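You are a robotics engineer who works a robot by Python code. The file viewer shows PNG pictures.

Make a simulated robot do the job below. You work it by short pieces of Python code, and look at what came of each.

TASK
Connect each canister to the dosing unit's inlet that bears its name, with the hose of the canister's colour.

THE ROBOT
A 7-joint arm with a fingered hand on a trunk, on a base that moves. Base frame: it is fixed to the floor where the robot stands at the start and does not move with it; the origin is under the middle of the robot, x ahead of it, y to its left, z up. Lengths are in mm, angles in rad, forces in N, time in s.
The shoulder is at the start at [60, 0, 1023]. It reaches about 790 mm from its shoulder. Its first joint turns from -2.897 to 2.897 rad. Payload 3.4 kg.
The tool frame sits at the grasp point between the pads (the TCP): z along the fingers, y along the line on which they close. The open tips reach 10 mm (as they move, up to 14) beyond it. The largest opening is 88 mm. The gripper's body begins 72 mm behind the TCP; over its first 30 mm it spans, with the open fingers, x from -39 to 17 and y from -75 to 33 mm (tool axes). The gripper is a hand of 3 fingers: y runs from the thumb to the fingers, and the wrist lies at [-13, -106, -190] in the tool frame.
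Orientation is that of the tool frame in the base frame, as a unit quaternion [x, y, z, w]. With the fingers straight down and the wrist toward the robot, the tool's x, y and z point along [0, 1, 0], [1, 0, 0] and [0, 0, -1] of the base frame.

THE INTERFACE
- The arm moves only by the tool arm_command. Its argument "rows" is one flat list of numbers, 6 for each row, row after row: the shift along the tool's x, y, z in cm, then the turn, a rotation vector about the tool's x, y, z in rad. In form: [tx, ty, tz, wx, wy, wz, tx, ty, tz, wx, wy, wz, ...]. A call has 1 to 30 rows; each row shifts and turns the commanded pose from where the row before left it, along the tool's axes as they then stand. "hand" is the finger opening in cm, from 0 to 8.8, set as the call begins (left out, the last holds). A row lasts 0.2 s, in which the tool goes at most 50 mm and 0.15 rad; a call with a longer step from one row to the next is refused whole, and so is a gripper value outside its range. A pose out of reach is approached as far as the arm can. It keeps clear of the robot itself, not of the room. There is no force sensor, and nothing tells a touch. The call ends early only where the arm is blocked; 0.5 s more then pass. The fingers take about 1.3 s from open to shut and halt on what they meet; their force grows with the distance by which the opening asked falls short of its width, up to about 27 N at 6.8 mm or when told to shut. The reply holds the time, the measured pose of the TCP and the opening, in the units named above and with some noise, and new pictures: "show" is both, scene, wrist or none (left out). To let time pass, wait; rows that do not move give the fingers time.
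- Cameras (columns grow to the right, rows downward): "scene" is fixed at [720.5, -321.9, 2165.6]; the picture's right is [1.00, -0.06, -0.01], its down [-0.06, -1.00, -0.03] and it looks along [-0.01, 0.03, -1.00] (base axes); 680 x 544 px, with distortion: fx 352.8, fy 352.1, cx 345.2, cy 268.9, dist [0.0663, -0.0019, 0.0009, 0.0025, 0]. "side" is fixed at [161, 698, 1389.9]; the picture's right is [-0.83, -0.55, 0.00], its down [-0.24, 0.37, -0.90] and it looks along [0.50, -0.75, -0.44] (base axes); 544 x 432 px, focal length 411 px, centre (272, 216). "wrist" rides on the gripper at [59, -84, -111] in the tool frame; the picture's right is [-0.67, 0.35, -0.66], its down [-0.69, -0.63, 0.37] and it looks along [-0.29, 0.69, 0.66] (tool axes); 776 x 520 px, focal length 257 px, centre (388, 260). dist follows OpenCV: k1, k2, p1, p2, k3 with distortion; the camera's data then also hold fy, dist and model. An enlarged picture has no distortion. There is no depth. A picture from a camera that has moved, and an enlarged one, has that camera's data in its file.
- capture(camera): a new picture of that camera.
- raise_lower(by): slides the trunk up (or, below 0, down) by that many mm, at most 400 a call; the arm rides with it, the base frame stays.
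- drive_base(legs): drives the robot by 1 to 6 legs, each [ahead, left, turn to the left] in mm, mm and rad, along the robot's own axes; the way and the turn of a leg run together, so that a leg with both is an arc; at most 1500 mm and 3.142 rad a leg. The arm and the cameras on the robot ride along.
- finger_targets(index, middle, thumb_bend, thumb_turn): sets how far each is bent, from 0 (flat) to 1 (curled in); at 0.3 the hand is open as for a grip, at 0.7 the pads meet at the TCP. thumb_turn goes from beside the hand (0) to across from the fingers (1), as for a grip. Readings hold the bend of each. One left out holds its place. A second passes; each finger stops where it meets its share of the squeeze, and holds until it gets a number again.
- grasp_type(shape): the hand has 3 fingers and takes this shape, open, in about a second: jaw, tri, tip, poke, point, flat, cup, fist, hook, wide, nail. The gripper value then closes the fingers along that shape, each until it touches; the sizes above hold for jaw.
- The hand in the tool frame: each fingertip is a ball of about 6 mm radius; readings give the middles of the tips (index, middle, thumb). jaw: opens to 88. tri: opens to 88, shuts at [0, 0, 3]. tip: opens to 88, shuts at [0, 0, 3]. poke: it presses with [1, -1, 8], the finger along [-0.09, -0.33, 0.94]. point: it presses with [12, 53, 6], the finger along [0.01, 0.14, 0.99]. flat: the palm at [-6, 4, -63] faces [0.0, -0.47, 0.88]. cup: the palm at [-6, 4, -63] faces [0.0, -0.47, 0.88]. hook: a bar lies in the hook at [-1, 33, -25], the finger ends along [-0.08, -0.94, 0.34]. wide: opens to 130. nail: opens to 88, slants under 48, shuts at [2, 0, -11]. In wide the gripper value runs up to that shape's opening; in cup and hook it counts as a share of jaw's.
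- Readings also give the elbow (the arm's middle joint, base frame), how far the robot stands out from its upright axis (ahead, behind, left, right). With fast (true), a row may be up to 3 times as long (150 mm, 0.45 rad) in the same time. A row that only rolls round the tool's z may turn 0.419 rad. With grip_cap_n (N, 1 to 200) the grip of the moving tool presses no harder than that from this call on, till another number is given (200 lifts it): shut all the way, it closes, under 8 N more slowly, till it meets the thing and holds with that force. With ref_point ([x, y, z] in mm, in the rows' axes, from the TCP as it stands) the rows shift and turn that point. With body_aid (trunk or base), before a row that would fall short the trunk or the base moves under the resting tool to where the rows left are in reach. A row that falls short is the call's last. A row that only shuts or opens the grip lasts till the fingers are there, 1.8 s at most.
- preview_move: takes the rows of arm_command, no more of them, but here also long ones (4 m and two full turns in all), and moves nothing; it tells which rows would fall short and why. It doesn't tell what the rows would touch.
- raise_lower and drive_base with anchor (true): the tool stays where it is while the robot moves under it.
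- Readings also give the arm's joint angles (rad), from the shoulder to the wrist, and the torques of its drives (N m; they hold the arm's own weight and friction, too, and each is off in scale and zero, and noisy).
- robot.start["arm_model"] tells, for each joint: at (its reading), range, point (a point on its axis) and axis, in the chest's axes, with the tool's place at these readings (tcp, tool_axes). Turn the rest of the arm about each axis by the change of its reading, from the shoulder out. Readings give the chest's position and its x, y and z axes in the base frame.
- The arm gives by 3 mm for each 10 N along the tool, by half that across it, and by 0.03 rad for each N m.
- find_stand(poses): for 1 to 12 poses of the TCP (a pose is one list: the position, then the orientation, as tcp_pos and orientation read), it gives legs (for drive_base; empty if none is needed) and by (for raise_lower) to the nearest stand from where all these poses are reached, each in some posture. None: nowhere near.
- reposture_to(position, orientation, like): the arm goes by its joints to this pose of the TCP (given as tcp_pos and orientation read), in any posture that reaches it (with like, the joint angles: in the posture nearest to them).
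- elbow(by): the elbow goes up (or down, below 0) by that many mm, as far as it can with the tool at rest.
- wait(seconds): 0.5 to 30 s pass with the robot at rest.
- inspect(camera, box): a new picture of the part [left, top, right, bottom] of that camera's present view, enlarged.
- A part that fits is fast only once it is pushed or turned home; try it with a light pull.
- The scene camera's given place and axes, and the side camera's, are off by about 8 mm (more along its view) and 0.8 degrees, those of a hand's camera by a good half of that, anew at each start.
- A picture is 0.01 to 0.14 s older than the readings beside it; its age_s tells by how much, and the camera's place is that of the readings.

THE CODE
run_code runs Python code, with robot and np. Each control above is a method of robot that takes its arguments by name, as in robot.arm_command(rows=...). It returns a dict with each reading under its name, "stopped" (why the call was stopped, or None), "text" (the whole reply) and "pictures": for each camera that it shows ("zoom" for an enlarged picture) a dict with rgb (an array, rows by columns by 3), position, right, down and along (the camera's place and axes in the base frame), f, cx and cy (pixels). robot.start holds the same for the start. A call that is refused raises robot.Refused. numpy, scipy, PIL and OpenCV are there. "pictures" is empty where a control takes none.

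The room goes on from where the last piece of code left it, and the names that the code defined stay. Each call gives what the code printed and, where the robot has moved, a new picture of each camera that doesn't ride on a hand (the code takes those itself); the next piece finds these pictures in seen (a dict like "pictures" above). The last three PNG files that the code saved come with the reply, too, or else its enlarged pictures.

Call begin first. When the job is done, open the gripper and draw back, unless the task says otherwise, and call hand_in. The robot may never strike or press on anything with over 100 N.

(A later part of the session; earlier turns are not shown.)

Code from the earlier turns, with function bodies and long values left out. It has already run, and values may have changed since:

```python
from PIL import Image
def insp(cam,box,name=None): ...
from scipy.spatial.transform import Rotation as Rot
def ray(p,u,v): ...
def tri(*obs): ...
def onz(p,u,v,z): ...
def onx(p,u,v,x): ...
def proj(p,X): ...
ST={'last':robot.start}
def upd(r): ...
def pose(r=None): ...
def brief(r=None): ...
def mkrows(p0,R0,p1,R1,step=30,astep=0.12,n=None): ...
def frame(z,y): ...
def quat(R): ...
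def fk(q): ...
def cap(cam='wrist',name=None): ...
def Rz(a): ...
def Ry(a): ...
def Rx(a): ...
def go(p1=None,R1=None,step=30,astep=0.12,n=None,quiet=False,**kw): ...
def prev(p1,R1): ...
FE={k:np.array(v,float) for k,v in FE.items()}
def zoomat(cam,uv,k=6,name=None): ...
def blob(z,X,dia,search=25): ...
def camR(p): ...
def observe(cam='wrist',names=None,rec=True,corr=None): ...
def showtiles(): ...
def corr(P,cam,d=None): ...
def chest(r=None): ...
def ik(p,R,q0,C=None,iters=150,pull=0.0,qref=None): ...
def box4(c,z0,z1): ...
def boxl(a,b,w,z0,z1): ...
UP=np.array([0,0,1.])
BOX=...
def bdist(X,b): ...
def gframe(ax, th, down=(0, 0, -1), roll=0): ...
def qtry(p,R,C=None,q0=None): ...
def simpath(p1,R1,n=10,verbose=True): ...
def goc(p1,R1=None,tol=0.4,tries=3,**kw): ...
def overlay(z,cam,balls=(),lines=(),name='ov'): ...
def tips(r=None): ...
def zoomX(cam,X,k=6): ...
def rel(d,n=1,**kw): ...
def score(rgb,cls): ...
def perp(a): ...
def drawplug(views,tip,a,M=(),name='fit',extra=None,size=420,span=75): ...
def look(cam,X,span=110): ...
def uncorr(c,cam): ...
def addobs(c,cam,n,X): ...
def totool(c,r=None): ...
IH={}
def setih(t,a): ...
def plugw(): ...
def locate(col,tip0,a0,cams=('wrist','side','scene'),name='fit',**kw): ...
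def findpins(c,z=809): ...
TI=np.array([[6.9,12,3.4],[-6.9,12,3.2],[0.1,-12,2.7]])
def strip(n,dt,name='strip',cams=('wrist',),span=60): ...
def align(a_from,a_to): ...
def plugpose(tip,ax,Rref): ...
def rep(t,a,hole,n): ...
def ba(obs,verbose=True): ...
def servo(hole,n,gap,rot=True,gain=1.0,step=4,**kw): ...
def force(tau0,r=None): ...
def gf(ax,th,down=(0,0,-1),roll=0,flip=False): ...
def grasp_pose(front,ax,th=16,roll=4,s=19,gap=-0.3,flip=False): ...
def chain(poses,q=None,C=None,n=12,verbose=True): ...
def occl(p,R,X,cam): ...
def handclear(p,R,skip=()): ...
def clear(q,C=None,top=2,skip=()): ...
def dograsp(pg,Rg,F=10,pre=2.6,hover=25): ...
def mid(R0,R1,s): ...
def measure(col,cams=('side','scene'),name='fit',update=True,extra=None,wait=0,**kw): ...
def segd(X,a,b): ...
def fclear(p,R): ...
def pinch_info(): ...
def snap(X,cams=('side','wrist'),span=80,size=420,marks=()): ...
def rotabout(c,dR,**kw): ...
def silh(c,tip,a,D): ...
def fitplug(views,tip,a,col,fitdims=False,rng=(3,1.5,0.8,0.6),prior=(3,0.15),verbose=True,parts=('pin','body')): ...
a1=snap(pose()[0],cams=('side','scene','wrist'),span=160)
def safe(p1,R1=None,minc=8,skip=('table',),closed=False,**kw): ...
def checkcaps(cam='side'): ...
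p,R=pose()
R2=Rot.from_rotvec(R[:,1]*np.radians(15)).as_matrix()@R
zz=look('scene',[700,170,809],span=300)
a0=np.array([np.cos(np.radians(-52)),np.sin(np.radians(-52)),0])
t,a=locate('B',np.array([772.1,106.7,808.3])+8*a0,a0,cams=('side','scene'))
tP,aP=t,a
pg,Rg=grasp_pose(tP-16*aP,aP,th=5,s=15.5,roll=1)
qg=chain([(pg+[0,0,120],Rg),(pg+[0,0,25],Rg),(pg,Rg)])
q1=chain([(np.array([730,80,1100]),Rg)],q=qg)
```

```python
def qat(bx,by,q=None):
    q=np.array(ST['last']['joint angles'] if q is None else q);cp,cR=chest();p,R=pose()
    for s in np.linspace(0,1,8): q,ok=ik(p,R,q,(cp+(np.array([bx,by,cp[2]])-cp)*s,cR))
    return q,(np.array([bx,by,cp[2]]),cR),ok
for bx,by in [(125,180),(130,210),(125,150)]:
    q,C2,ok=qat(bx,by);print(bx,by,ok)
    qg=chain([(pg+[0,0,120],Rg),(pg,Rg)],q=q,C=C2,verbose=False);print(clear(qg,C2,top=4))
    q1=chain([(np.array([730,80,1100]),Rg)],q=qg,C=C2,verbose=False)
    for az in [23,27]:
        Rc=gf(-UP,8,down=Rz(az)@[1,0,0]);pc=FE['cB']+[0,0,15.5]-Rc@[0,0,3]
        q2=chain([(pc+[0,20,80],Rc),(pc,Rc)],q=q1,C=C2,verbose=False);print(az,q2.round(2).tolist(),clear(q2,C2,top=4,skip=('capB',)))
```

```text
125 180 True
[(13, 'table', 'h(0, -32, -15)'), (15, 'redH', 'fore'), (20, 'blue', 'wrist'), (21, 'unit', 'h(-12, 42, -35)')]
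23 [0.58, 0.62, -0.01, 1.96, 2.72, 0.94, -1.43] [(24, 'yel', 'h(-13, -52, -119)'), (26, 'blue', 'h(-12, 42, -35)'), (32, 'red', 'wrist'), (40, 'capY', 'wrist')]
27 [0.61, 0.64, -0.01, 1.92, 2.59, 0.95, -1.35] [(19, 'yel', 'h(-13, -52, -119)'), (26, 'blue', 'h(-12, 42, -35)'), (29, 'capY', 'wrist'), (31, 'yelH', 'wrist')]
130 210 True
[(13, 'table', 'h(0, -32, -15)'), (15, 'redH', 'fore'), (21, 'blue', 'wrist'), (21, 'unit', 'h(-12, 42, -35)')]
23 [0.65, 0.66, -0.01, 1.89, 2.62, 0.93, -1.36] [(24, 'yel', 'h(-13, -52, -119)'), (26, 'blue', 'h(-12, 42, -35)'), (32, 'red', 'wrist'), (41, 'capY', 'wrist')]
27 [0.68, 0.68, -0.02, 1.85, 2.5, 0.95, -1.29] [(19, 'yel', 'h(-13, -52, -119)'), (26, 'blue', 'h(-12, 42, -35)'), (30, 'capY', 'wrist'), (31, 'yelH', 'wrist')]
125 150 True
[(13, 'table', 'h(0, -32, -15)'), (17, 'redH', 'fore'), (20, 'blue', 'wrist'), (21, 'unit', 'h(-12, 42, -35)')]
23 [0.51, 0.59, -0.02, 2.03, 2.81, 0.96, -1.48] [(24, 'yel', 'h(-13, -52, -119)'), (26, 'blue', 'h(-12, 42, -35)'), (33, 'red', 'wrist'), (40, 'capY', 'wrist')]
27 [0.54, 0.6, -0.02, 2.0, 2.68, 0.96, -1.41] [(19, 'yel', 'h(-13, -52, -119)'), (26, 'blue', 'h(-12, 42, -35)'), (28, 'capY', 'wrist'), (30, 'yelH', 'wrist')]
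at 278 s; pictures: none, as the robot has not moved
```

```python
upd(robot.grasp_type(shape='tri'));upd(robot.arm_command(rows=[0]*6,hand=2.6))
r=upd(robot.drive_base(legs=[[18,53,0]]));print(r['robot x, y, heading'],r['stopped'])
pg,Rg=grasp_pose(tP-16*aP,aP,th=4,s=15.5,roll=0);print(pg)
safe(pg+[0,0,150],Rg);safe(pg+[0,0,20],Rg,closed=True,tol=1.0,tries=1,step=20)
c=look('side',pg+[0,0,10],span=90);drawplug([c,look('scene',pg,span=90),look('wrist',pg,span=90)],tP,aP,(),'fit',extra=tips(),span=80,size=450)
```

```text
[116.7, 174.6, -0.002] None
[756.9 125.2 810.2]
t 283.5 p [756.6 123.2 958.5] w 24.1 stop None q [0.16, 0.84, -0.13, 1.2, 0.82, 0.8, -1.43] elb [393.5, 136.2, 1257.7]
   err [-0.3 -2.  -1.7] [0.17, 0.12, 0.02]
   worst (20, 'unit', 'h(-12, 42, -35)', 1.0)
t 286.0 p [755.8 125.3 829.1] w 24.1 stop None q [0.22, 1.12, -0.03, 1.15, 0.94, 0.61, -1.65] elb [421.8, 121.3, 1193.5]
   err [-1.1  0.1 -1.1] [0.12, 0.01, -0.14] [(16, 'blue', 'wrist'), (19, 'unit', 'h(-12, 42, -35)')]
   worst (17, 'blue', 'wrist', 1.0)
at 286 s; pictures: scene, side, fit.png
```

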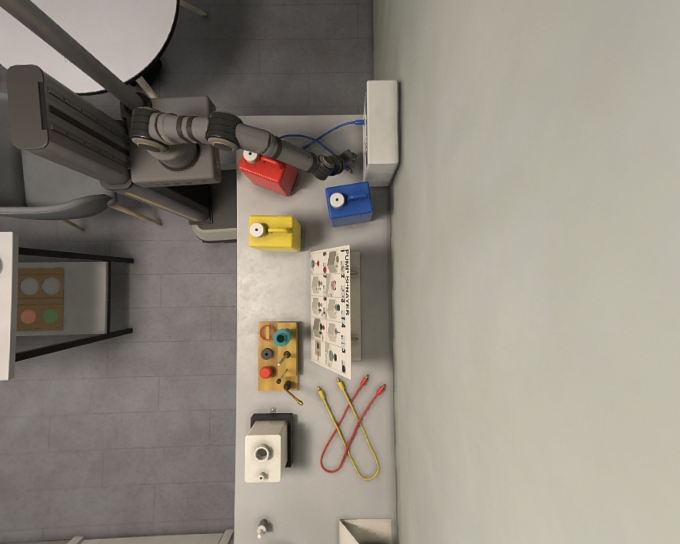

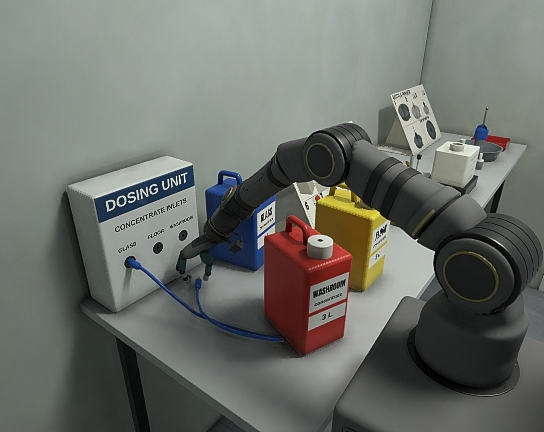

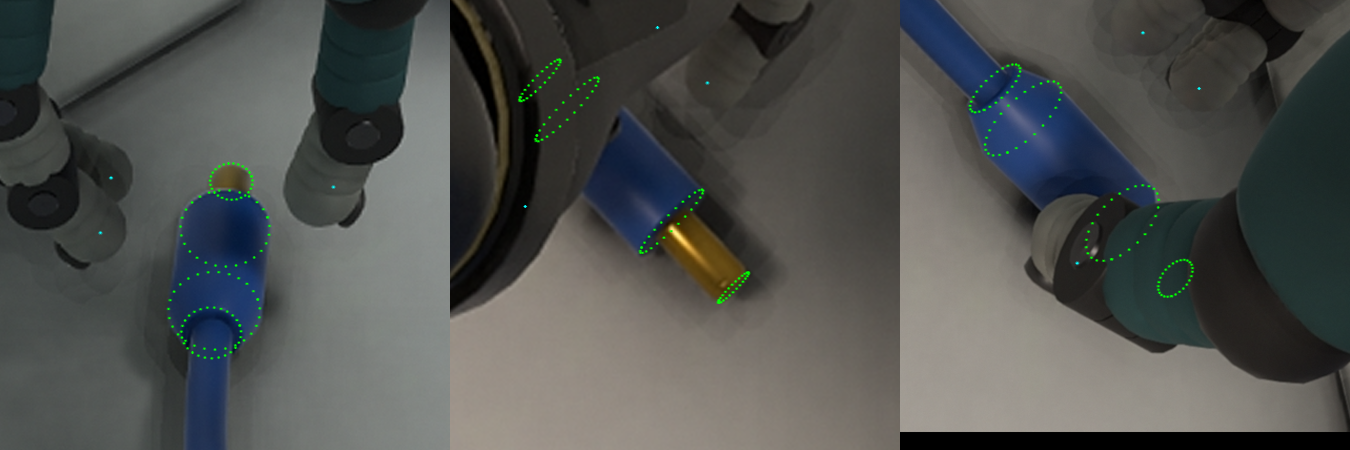

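```python
def tau(n=2):
    x=[]
    for i in range(n): x.append(upd(robot.wait(seconds=0.5))['joint torques'])
    return np.mean(x,0)
def force(tau0,tau1=None):
    r=ST['last'];t,R,P,A=fk(r['joint angles']);J=np.array([np.cross(A[i],t-P[i])/1000 for i in range(7)])
    tau1=np.array(r['joint torques']) if tau1 is None else tau1
    w=np.array([1,1,1,1,3,3,3.]);return np.linalg.lstsq(J*w[:,None],(tau1-tau0)*w,rcond=None)[0]
go(pg+[0.5,0,5],Rg,step=5);tau0=tau()
for d in [3,2,1.5,1.5]:
    rel([0,0,-d],n=2);F=force(tau0,tau(1));print(pose()[0],F,[round(x[2],1) for x in tips()])
    if F[2]<-3: break
ims=[snap(pg,marks=tips(),span=60)]
r=upd(robot.arm_command(rows=[0]*12,hand=0,grip_cap_n=6));print(r['width'],r['fingertips'],force(tau0,tau(1)));ims.append(snap(pg,marks=tips(),span=60))
Image.fromarray(np.hstack(ims)).save('a.png')
```

```text
t 287.0 p [759.9 126.  814.8] w 24.1 stop None q [0.21, 1.17, -0.02, 1.11, 0.93, 0.6, -1.66] elb [425.1, 118.0, 1180.9]
   err [ 2.5  0.8 -0.4] [-0.35, 0.12, 0.36]
[759.  126.  812.5] [ 0.4  0.1 -0.5] [np.float64(807.8), np.float64(809.7), np.float64(810.0)]
[759.  125.1 810.8] [ 0.8 -1.1 -3.8] [np.float64(806.9), np.float64(808.1), np.float64(808.2)]
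9.3 [[7.0, 12.7, 3.6], [-7.2, 12.8, 4.2], [-0.1, -12.7, 2.8]] [-0.8 -0.4 -4. ]
at 292 s; pictures: scene, side, a.png
```

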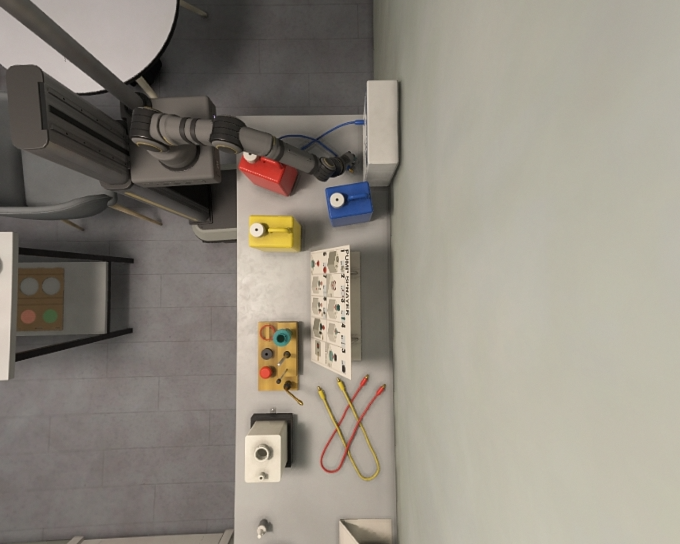

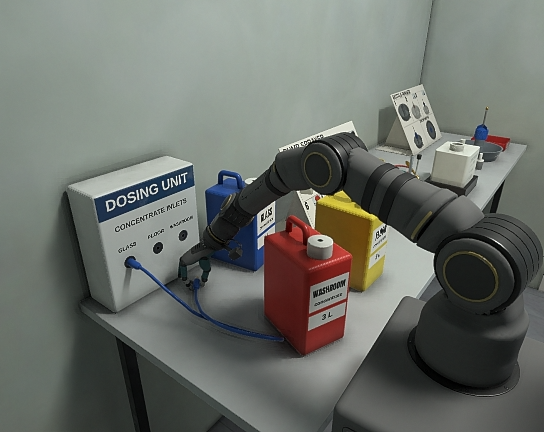

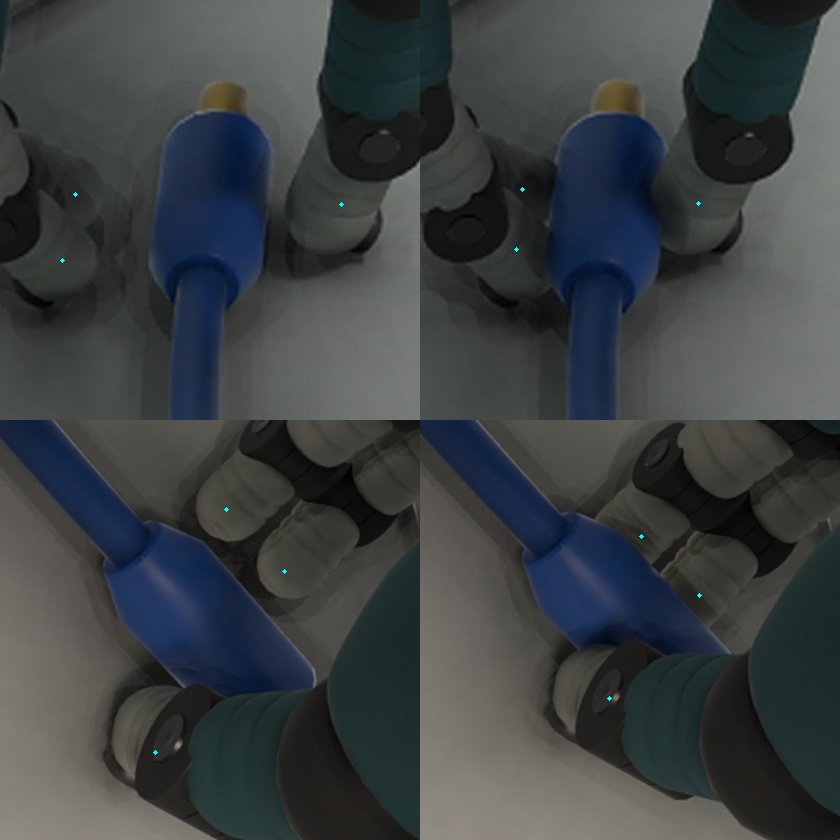

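```python
r=upd(robot.arm_command(rows=[0]*12,hand=0,grip_cap_n=12));print(r['width'],r['fingertips'])
setih(tP,aP)
def tri_info():
    f=np.array(ST['last']['fingertips']);o=[]
    for x in f:
        d=x-IH['t'];s=-d@IH['a'];e=d+IH['a']*s;n=np.cross(IH['a'],[0,1,0]);n*=np.sign(n[2])/np.linalg.norm(n);o.append('(s %.1f beyond %.1f)'%(s-16,e@n))
    print(*o,'theta %.1f yaw %.1f'%(np.degrees(np.arcsin(IH['a'][2])),np.degrees(np.arcsin(IH['a'][1]))),'w',ST['last']['width'])
s0=strip(1,0);rel([0,0,15],n=3);s1=strip(1,0)
t,a,V=measure('B',cams=('side','scene','wrist'),name='f2',extra=tips(),rng=(3,1.5,0.8,0.6),prior=(3,0.1));tri_info()
safe([745,110,950],step=15);s2=strip(1,0)
safe([730,80,1100],step=15);s3=strip(1,0)
Image.fromarray(np.hstack([s0,s1,s2,s3])).save('strip.png')
```

```text
10.8 [[7.1, 9.8, 3.6], [-8.5, 11.3, 3.6], [0.3, -12.0, 2.1]]
292.9 10.8 [[7.1, 9.8, 3.6], [-8.5, 11.3, 3.6], [0.3, -12.0, 2.1]]
293.9 10.8 [[6.0, 12.3, 3.7], [-8.5, 11.3, 3.6], [0.3, -12.0, 2.1]]
tip [779.  101.5 821.5] axis [0.618, -0.785, -0.041] n [23, 35, 21] med 0.08 sd [0.09, 0.09, 0.2]
in hand [-30.8  -0.3   4.5] [-0.993, -0.028, 0.114] w 10.8
(s 21.0 beyond 3.4) (s 6.6 beyond 1.6) (s 14.9 beyond 1.1) theta 6.5 yaw -1.6 w 10.8
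t 296.3 p [745.  109.6 951.7] w 10.7 stop None q [0.18, 0.82, -0.13, 1.25, 0.85, 0.79, -1.5] elb [391.0, 130.6, 1260.1]
   err [ 0.  -0.4  1.7] [0.0, 0.0, 0.0]
   worst (19, 'blue', 'wrist', 0.17)
296.3 10.7 [[6.6, 10.5, 4.1], [-8.5, 11.3, 3.6], [0.3, -12.0, 2.1]]
t 299.0 p [ 730.2   81.1 1099.4] w 10.4 stop None q [0.22, 0.65, -0.2, 1.06, 0.71, 1.12, -1.28] elb [357.6, 130.0, 1297.3]
   err [ 0.2  1.1 -0.6] [-0.15, -0.06, -0.0]
   worst (33, 'unit', 'h(-12, 42, -35)', 0.17)
299.0 10.4 [[6.6, 10.5, 4.1], [-8.5, 11.3, 3.6], [0.3, -12.0, 2.1]]
at 299 s; pictures: scene, side, f2.png, strip.png
```

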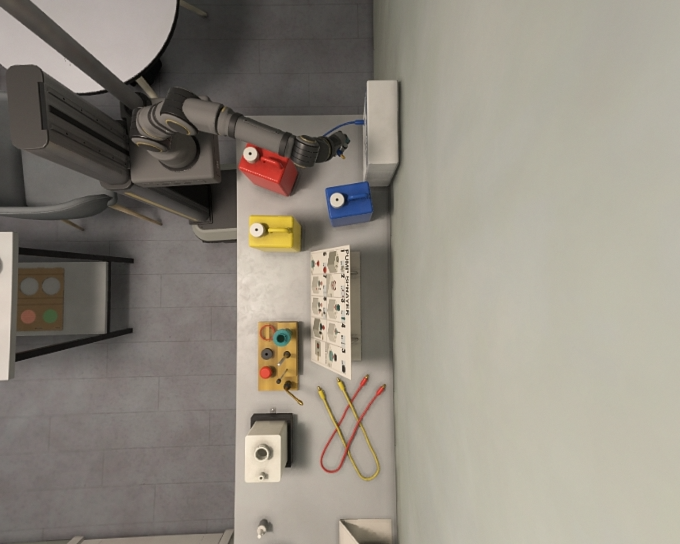

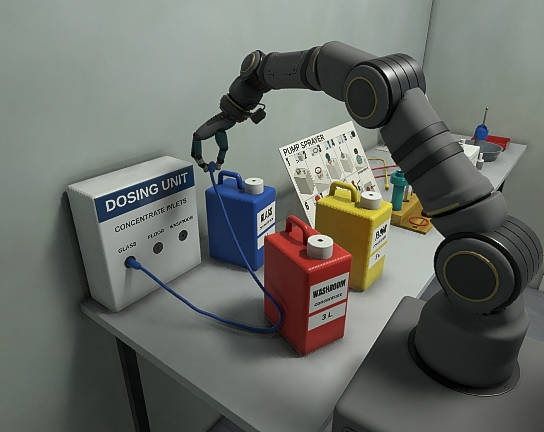

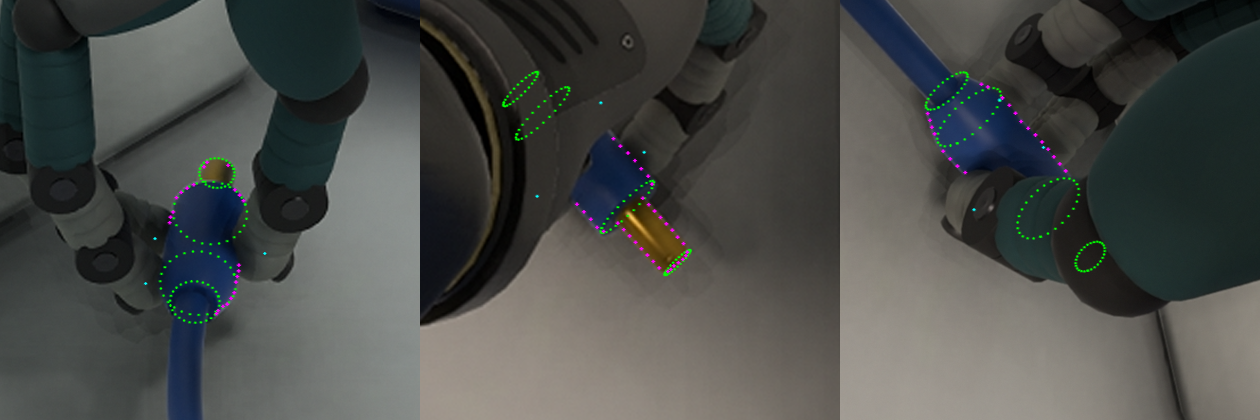

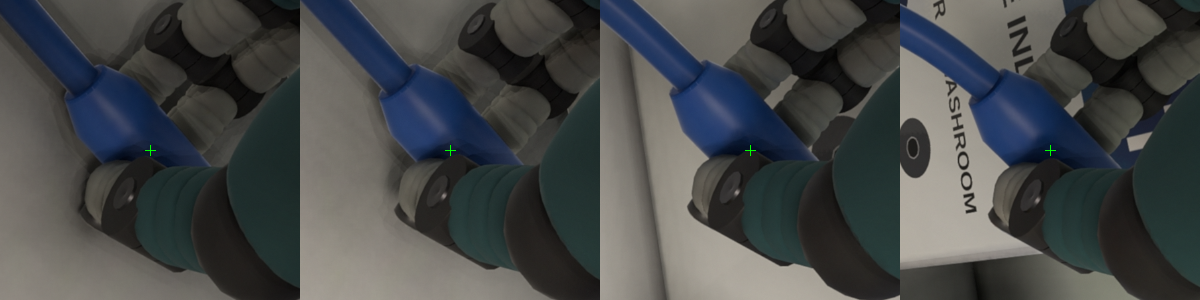

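```python
p,R=pose();pc,Rc=plugpose(FE['cB']+[0,0,40],-UP,gf(-UP,6,down=Rz(25)@[1,0,0]))
ss=[]
for s,pp in [(0.33,[722,40,1105]),(0.66,[716,0,1110]),(1.0,pc+[0,0,15])]:
    safe(pp,mid(R,Rc,s),step=12,astep=0.06);ss.append(strip(1,0))
    if ST['last']['width']<8: break
Image.fromarray(np.hstack(ss)).save('strip.png')
t,a,V=measure('B',cams=('side','scene','wrist'),name='f2',extra=tips(),update=False,rng=(4,3,1.5,0.8,0.6),prior=(3,0.1))
```

```text
t 302.3 p [ 720.7   40.  1106.5] w 10.3 stop None q [0.47, 0.54, -0.09, 1.41, 1.23, 0.95, -1.27] elb [320.8, 99.6, 1314.6]
   err [-1.3  0.   1.5] [-0.16, 0.12, -0.35]
   worst (62, 'unit', 'h(-10, 32, -15)', 0.14)
302.3 10.3 [[7.0, 11.5, 3.2], [-8.0, 12.3, 3.5], [-0.5, -11.9, 2.7]]
t 305.4 p [ 718.3   -1.4 1109.5] w 11.0 stop None q [0.6, 0.48, -0.04, 1.74, 1.9, 0.87, -1.34] elb [304.1, 89.1, 1323.3]
   err [ 2.3 -1.4 -0.5] [0.28, -0.08, 0.16]
   worst (74, 'blueH', 'h(-10, 32, -15)', 1.0)
305.4 11.0 [[7.0, 11.5, 3.2], [-7.2, 11.4, 3.7], [-0.2, -11.6, 2.4]]
t 308.6 p [ 713.4  -49.7 1112.7] w 9.4 stop None q [0.61, 0.46, 0.03, 1.95, 2.63, 0.82, -1.34] elb [300.4, 92.4, 1326.4]
   err [-1.5  0.6 -0.6] [0.05, 0.05, 0.1]
   worst (66, 'yelH', 'h(-13, -52, -119)', 1.0)
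308.6 9.4 [[6.8, 11.4, 3.9], [-6.1, 12.9, 3.2], [-0.2, -11.6, 2.4]]
tip [ 713.8  -53.9 1080.3] axis [-0.082, -0.205, -0.975] n [42, 13, 12] med 0.12 sd [0.17, 0.25, 0.11]
in hand [-32.5   3.1   2.3] [-0.991, 0.125, -0.048] w 9.4
at 310 s; pictures: scene, side, strip.png, f2.png
```

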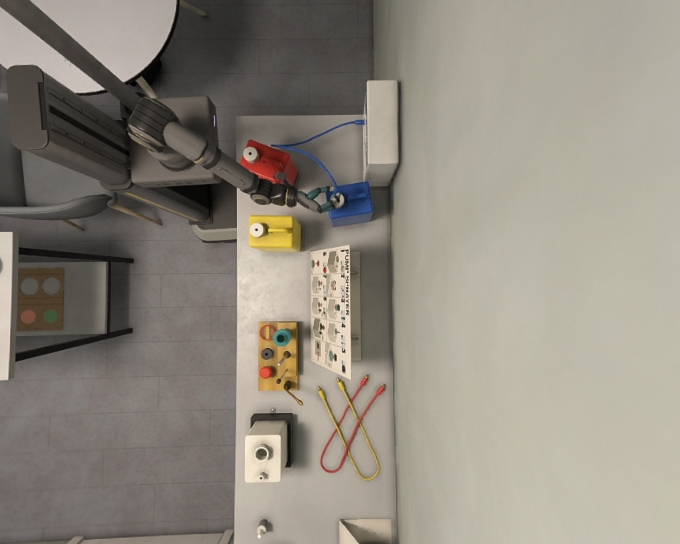

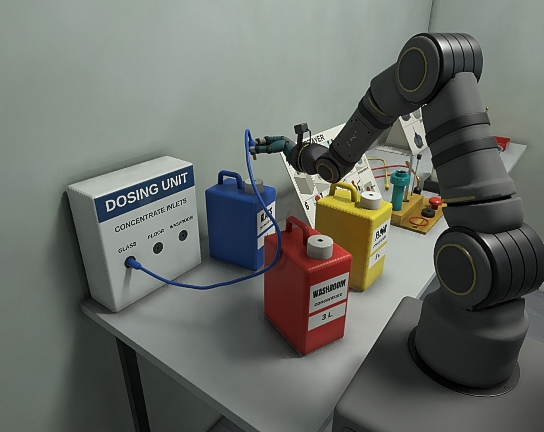

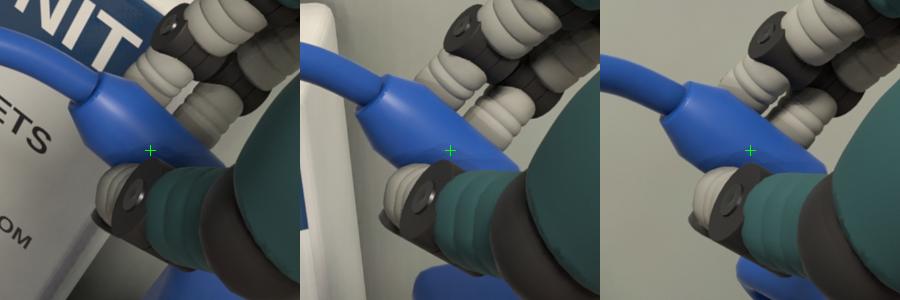

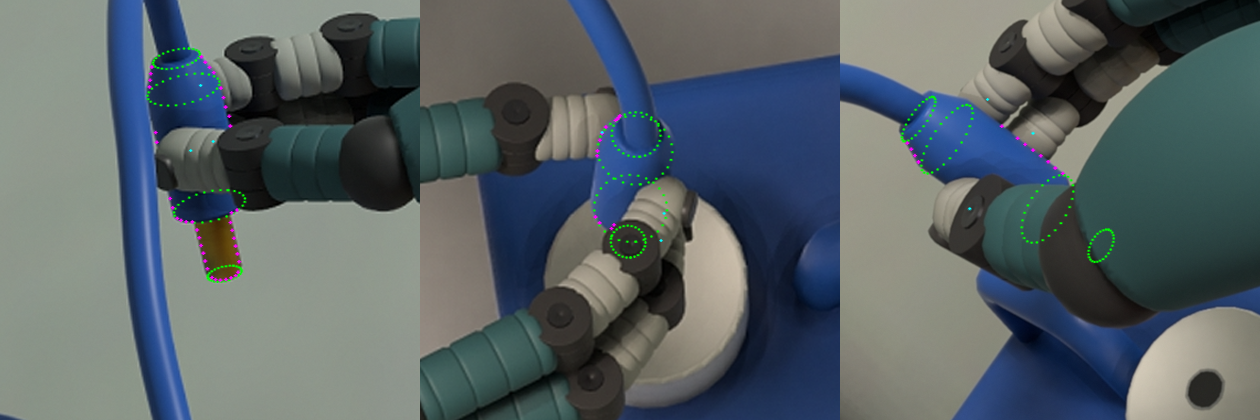

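```python
setih(t,a);tri_info()
upd(robot.arm_command(rows=[0]*12,hand=0,grip_cap_n=17))
t,a,V=measure('B',cams=('side','scene','wrist'),name='f2',extra=tips(),rng=(2,1.5,0.8,0.6),prior=(2,0.08));tri_info()
p,R=pose()
for daz in [-6,-3,0,3]:
    p1,R1=plugpose(FE['cB']-[0,0,16],-UP,Rz(daz)@R);q2=chain([(p1+[0,0,40],R1),(p1,R1)],verbose=False);print(daz,q2.round(2).tolist(),clear(q2,top=5))
```

```text
(s 21.9 beyond -0.3) (s 8.9 beyond -0.4) (s 17.8 beyond -1.5) theta -2.8 yaw 7.2 w 9.4
tip [ 714.   -53.6 1079.9] axis [-0.072, -0.199, -0.977] n [33, 12, 13] med 0.13 sd [0.2, 0.28, 0.12]
in hand [-32.7   3.    2.5] [-0.992, 0.124, -0.037] w 9.1
(s 23.9 beyond -0.4) (s 9.3 beyond -0.4) (s 17.0 beyond -2.1) theta -2.1 yaw 7.1 w 9.1
-6 [0.77, 0.69, 0.26, 1.96, 2.84, 0.99, -1.46] [(6, 'capB', 'h(-10, 32, -15)'), (11, 'red', 'wrist'), (15, 'blue', 'h(-12, 42, -35)'), (22, 'yel', 'h(-13, -52, -119)'), (36, 'redH', 'wrist')]
-3 [0.62, 0.68, 0.06, 1.93, 2.77, 1.02, -1.3] [(7, 'capB', 'h(-10, 32, -15)'), (15, 'blue', 'h(-12, 42, -35)'), (16, 'yel', 'h(-13, -52, -119)'), (18, 'red', 'wrist'), (36, 'capY', 'wrist')]
0 [0.65, 0.69, 0.06, 1.91, 2.67, 1.02, -1.25] [(7, 'capB', 'h(-10, 32, -15)'), (11, 'yel', 'h(-13, -70, -143)'), (15, 'blue', 'h(-12, 42, -35)'), (26, 'capY', 'wrist'), (26, 'red', 'wrist')]
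3 [0.67, 0.71, 0.06, 1.88, 2.58, 1.02, -1.2] [(5, 'yel', 'h(-13, -70, -143)'), (7, 'capB', 'h(-10, 32, -15)'), (15, 'blue', 'h(-12, 42, -35)'), (16, 'capY', 'wrist'), (23, 'yelH', 'wrist')]
at 313 s; pictures: scene, side, f2.png
```

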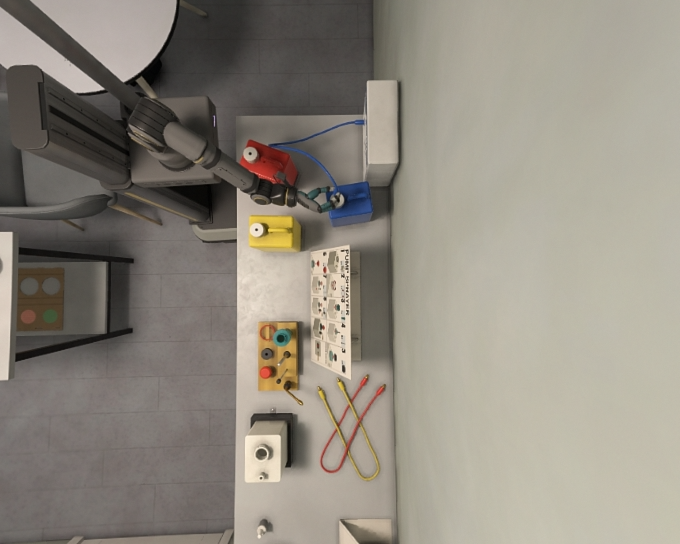

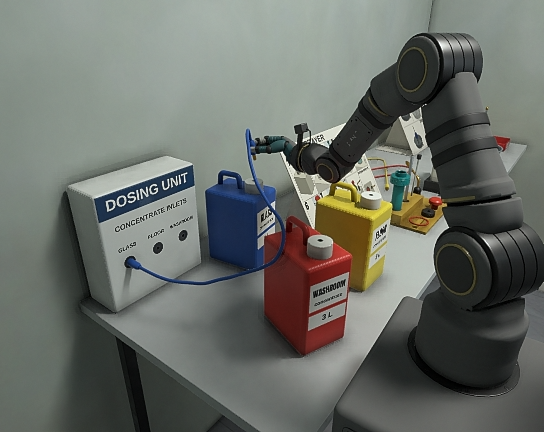

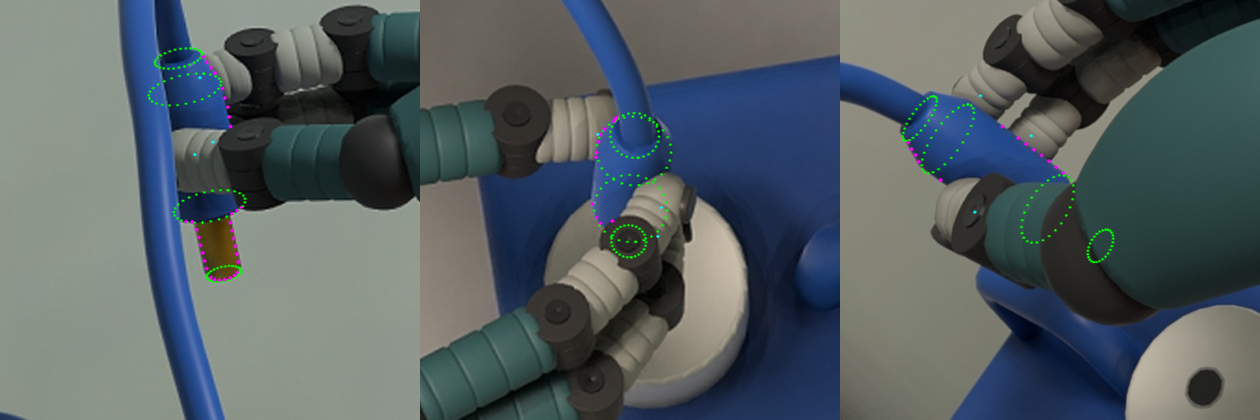

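```python
p1,R1=plugpose(FE['cB']+[0,0,7],-UP,Rz(-1.5)@R)
safe(p1,R1,step=8,astep=0.04)
t,a,V=measure('B',cams=('side','scene','wrist'),name='f2',extra=[FE['cB']],rng=(3,1.5,0.8,0.6),prior=(2,0.08));tri_info();rep(t,a,FE['cB'],-UP)
drawplug(V,t,a,(),'big',size=600,span=60,extra=[FE['cB']])
```

```text
t 317.6 p [ 712.3  -52.4 1066.7] w 9.1 stop None q [0.63, 0.62, 0.06, 1.94, 2.7, 0.96, -1.25] elb [324.8, 68.7, 1301.8]
   err [-0.8  0.5 -0.1] [-0.18, 0.3, 0.31]
   worst (21, 'capB', 'h(-10, 32, -15)', 1.0)
tip [ 713.5  -48.9 1035.4] axis [-0.063, 0.078, -0.995] n [45, 26, 1] med 0.11 sd [0.17, 0.24, 0.1]
in hand [-31.4   1.2   1.6] [-0.998, 0.027, -0.056] w 9.1
(s 22.4 beyond 0.9) (s 8.0 beyond 0.1) (s 16.9 beyond -0.1) theta -3.2 yaw 1.5 w 9.1
gap 8.3 lat -2.5 -1.6  ang -3.6 -4.5
at 318 s; pictures: scene, side, f2.png, big.png
```

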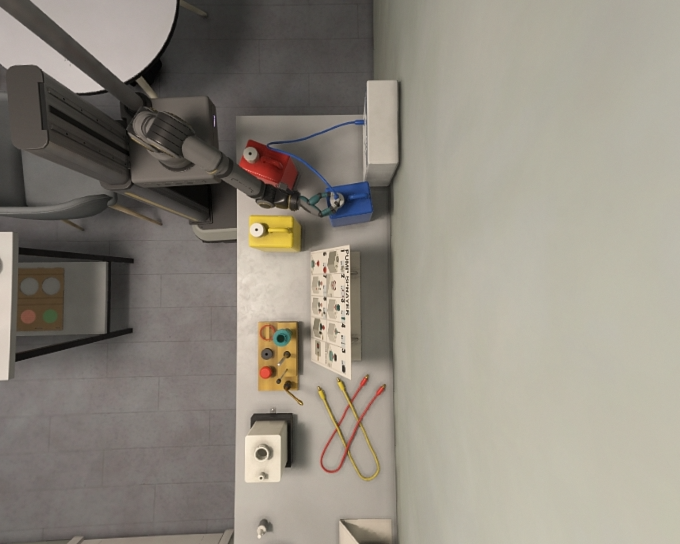

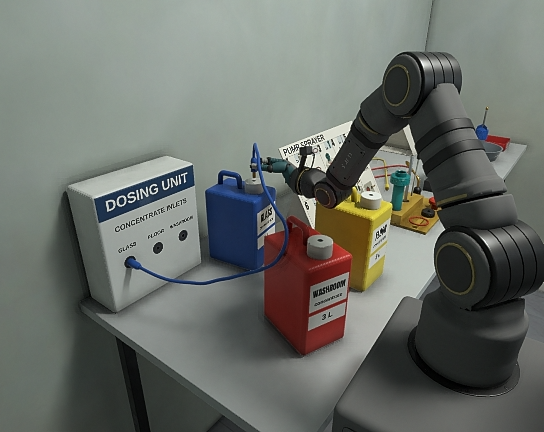

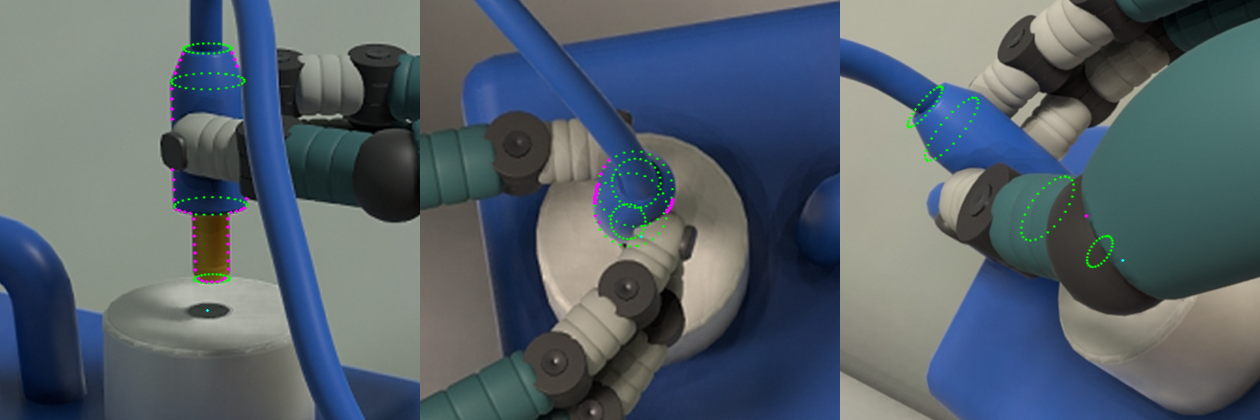

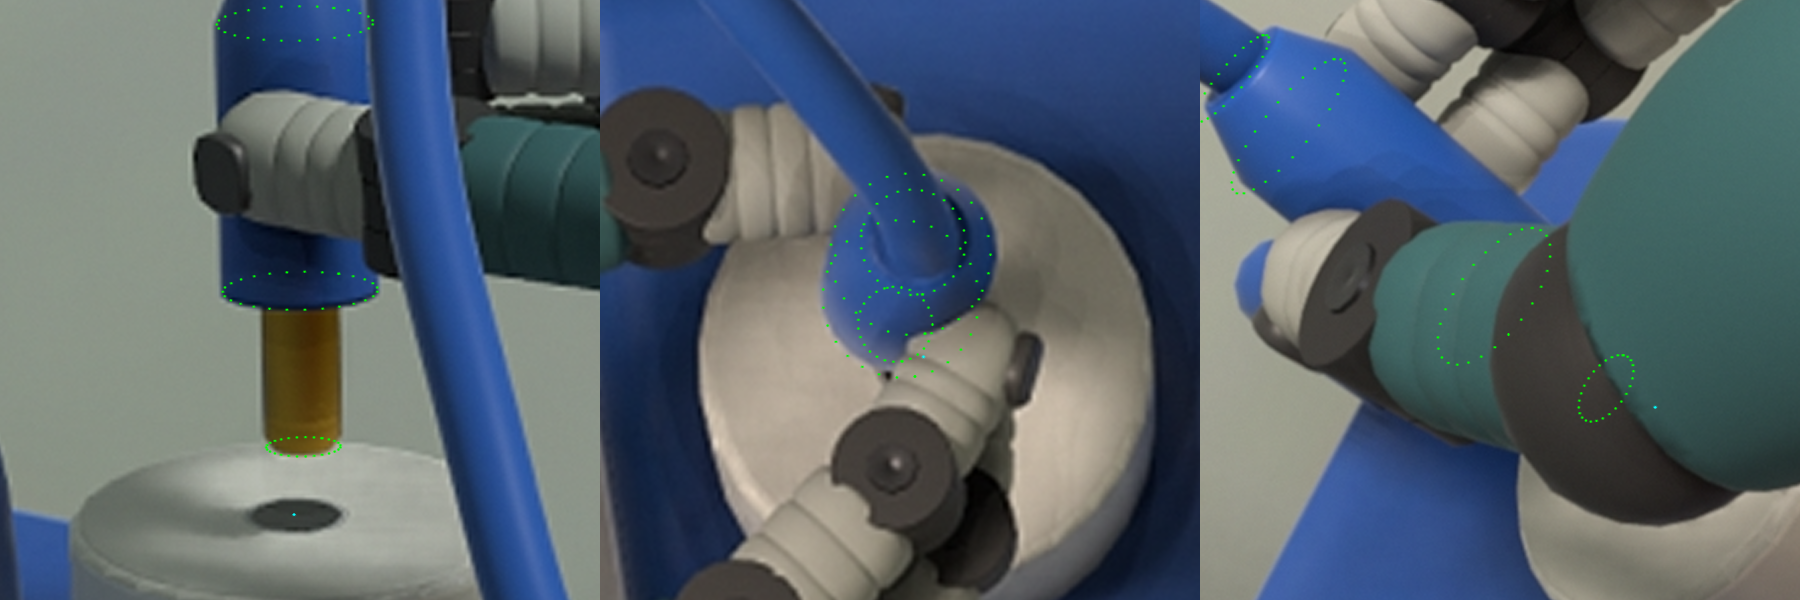

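```python
p,R=pose();aim=(-UP*0.75+a*0.25);p1,R1=plugpose(FE['cB']+[0,0,3],aim,R)
safe(p1,R1,step=3,astep=0.03,minc=5)
t,a,V=measure('B',cams=('side','scene'),name='f2',extra=[FE['cB']],rng=(3,1.5,0.8,0.6),prior=(2,0.06));tri_info();rep(t,a,FE['cB'],-UP)
drawplug(V,t,a,(),'big',size=600,span=60,extra=[FE['cB']])
```

```text
t 321.7 p [ 715.4  -53.7 1063.2] w 9.0 stop None q [0.62, 0.67, 0.05, 1.92, 2.73, 1.06, -1.31] elb [333.1, 67.5, 1288.5]
   err [ 2.1 -1.6  1.7] [0.37, -0.34, -0.16]
   worst (18, 'capB', 'h(-10, 32, -15)', 1.0)
tip [ 719.3  -51.  1030.6] axis [0.057, 0.014, -0.998] n [45, 30] med 0.1 sd [0.25, 0.39, 0.13]
in hand [-32.8   0.9   2.7] [-0.998, 0.065, 0.0] w 9.0
(s 23.5 beyond -0.3) (s 9.8 beyond -0.2) (s 17.2 beyond 0.2) theta 0.0 yaw 3.7 w 9.0
gap 3.5 lat 3.3 0.6  ang 3.3 -0.8
at 322 s; pictures: scene, side, f2.png, big.png
```

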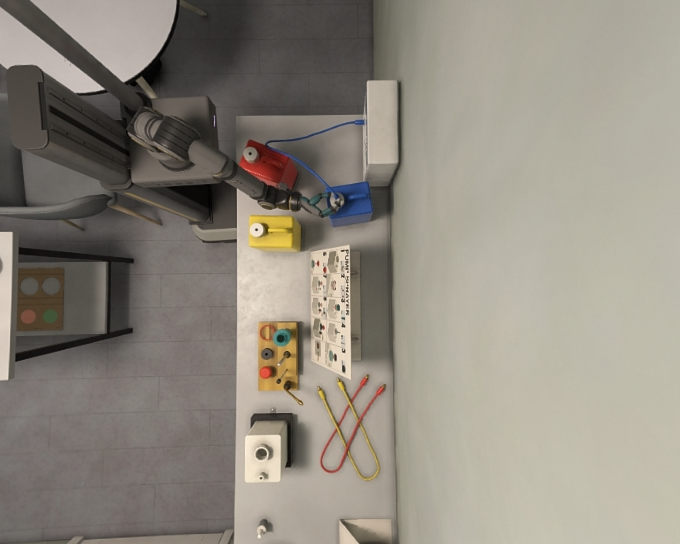

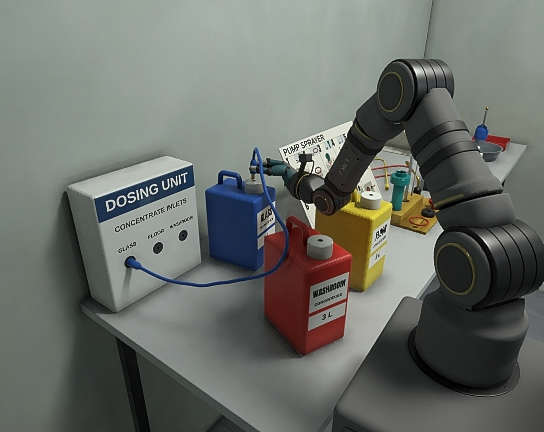

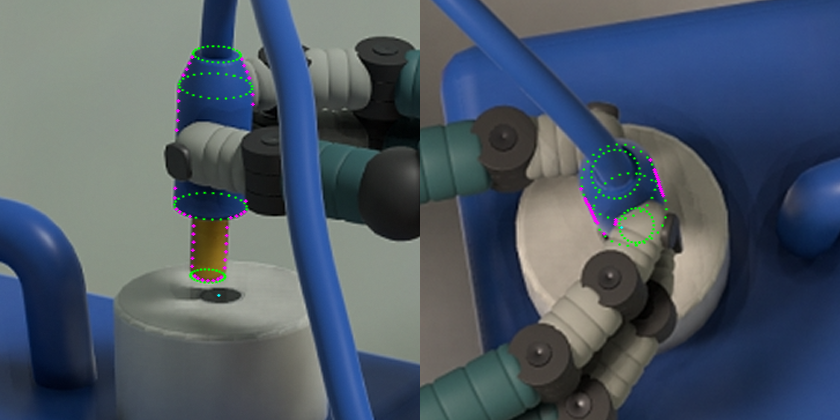

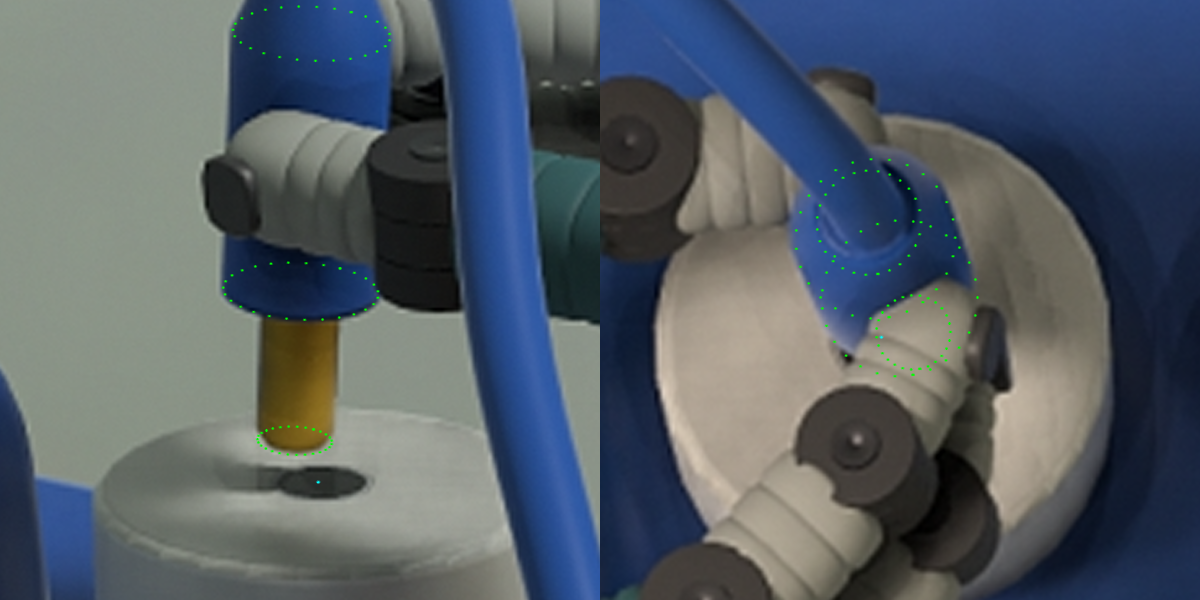

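```python
BI=np.array([-0.55,0.8,0])*0.8
for i in range(4):
    e=FE['cB']-(t+BI);g=t[2]-FE['cB'][2]
    if np.hypot(e[0],e[1])<0.7: break
    rel([0.7*e[0],0.7*e[1],np.clip(2.5-g,-1,1)*0.6],n=1)
    t,a,V=measure('B',cams=('side','scene'),name='f2',extra=[FE['cB']],rng=(2,1.5,0.8,0.6),prior=(2,0.05));rep(t+BI,a,FE['cB'],-UP)
tri_info();drawplug(V,t,a,(),'big',size=600,span=60,extra=[FE['cB']])
```

```text
tip [ 717.1  -50.3 1029.7] axis [0.054, 0.041, -0.998] n [47, 29] med 0.11 sd [0.33, 0.47, 0.15]
in hand [-32.3   1.9   3.9] [-0.999, 0.041, 0.008] w 9.2
gap 2.6 lat 0.6 -0.8  ang 3.1 -2.3
tip [ 717.5  -49.6 1029.6] axis [0.08, 0.061, -0.995] n [48, 34] med 0.13 sd [0.22, 0.34, 0.11]
in hand [-32.2   1.5   4.5] [-0.999, 0.034, 0.039] w 8.8
gap 2.4 lat 1.1 -1.5  ang 4.6 -3.5
tip [ 718.5  -51.2 1029. ] axis [0.124, 0.029, -0.992] n [43, 37] med 0.11 sd [0.25, 0.37, 0.11]
in hand [-32.8   2.2   5.7] [-0.994, 0.081, 0.067] w 8.7
gap 1.9 lat 2.0 0.1  ang 7.1 -1.7
tip [ 716.7  -49.7 1029.9] axis [0.111, 0.066, -0.992] n [41, 34] med 0.17 sd [0.25, 0.38, 0.12]
in hand [-32.3   0.3   5.7] [-0.996, 0.042, 0.073] w 8.6
gap 2.8 lat 0.3 -1.4  ang 6.4 -3.8
(s 22.2 beyond 0.1) (s 9.2 beyond -0.5) (s 16.9 beyond -0.2) theta 4.2 yaw 2.4 w 8.6
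at 334 s; pictures: scene, side, f2.png, big.png
```

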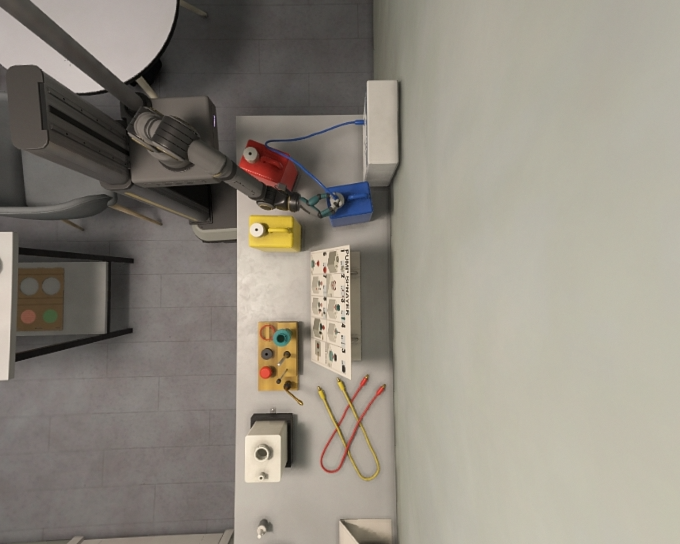

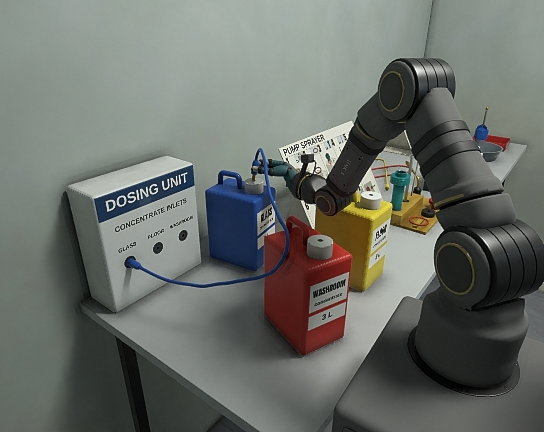

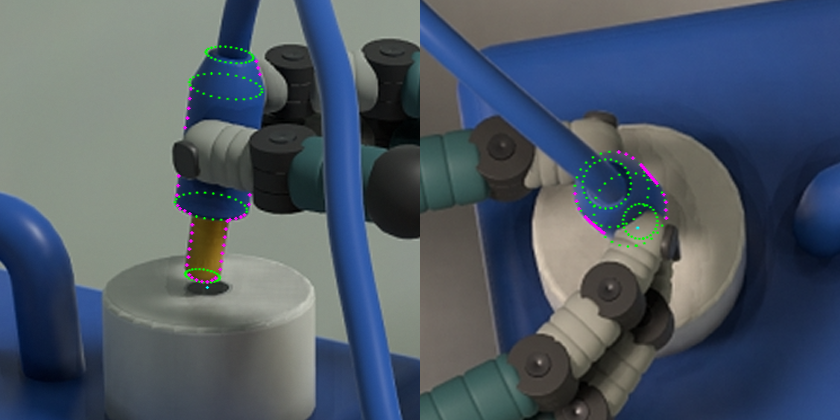

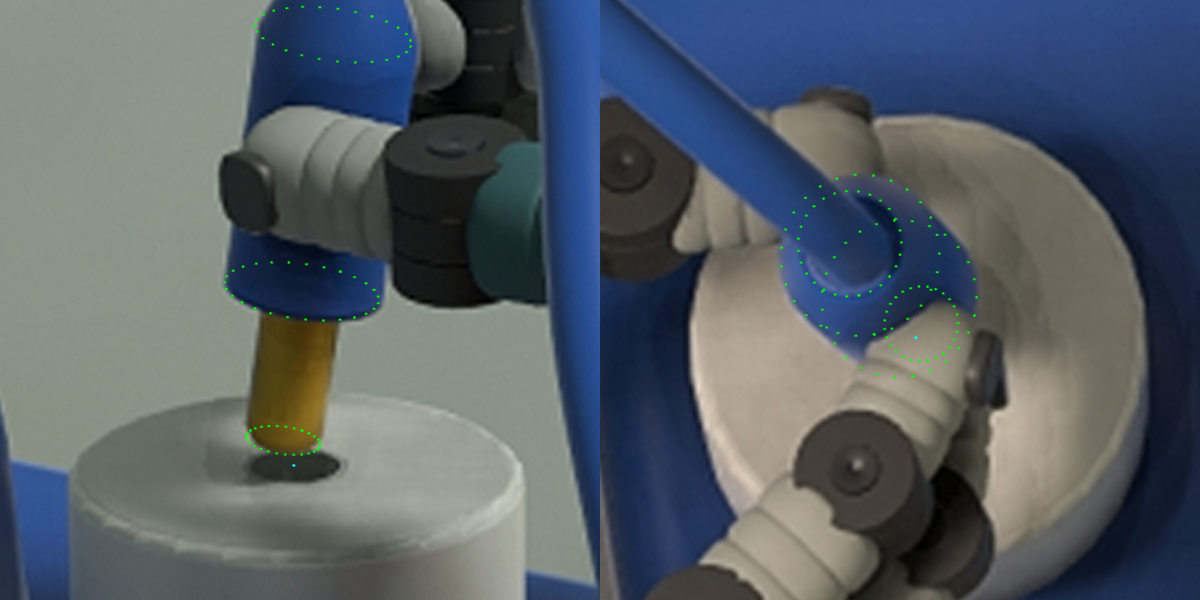

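```python
tau0=np.array(ST['last']['joint torques'])
rel([-0.9,-0.8,-6],n=3);print(force(tau0))
t,a,V=measure('B',cams=('side','scene'),name='f2',extra=[FE['cB']],rng=(3,1.5,0.7),prior=(2,0.05));rep(t,a,FE['cB'],-UP)
drawplug(V,t,a,(),'big',size=600,span=60,extra=[FE['cB']])
```

```text
[ 2.5  0.1 -2.8]
tip [ 717.9  -52.6 1025.4] axis [0.216, -0.006, -0.976] n [49, 26] med 0.17 sd [0.22, 0.35, 0.15]
in hand [-30.    2.3   7.4] [-0.98, 0.147, 0.135] w 8.2
gap -1.7 lat 1.9 2.2  ang 12.4 0.3
at 338 s; pictures: scene, side, f2.png, big.png
```

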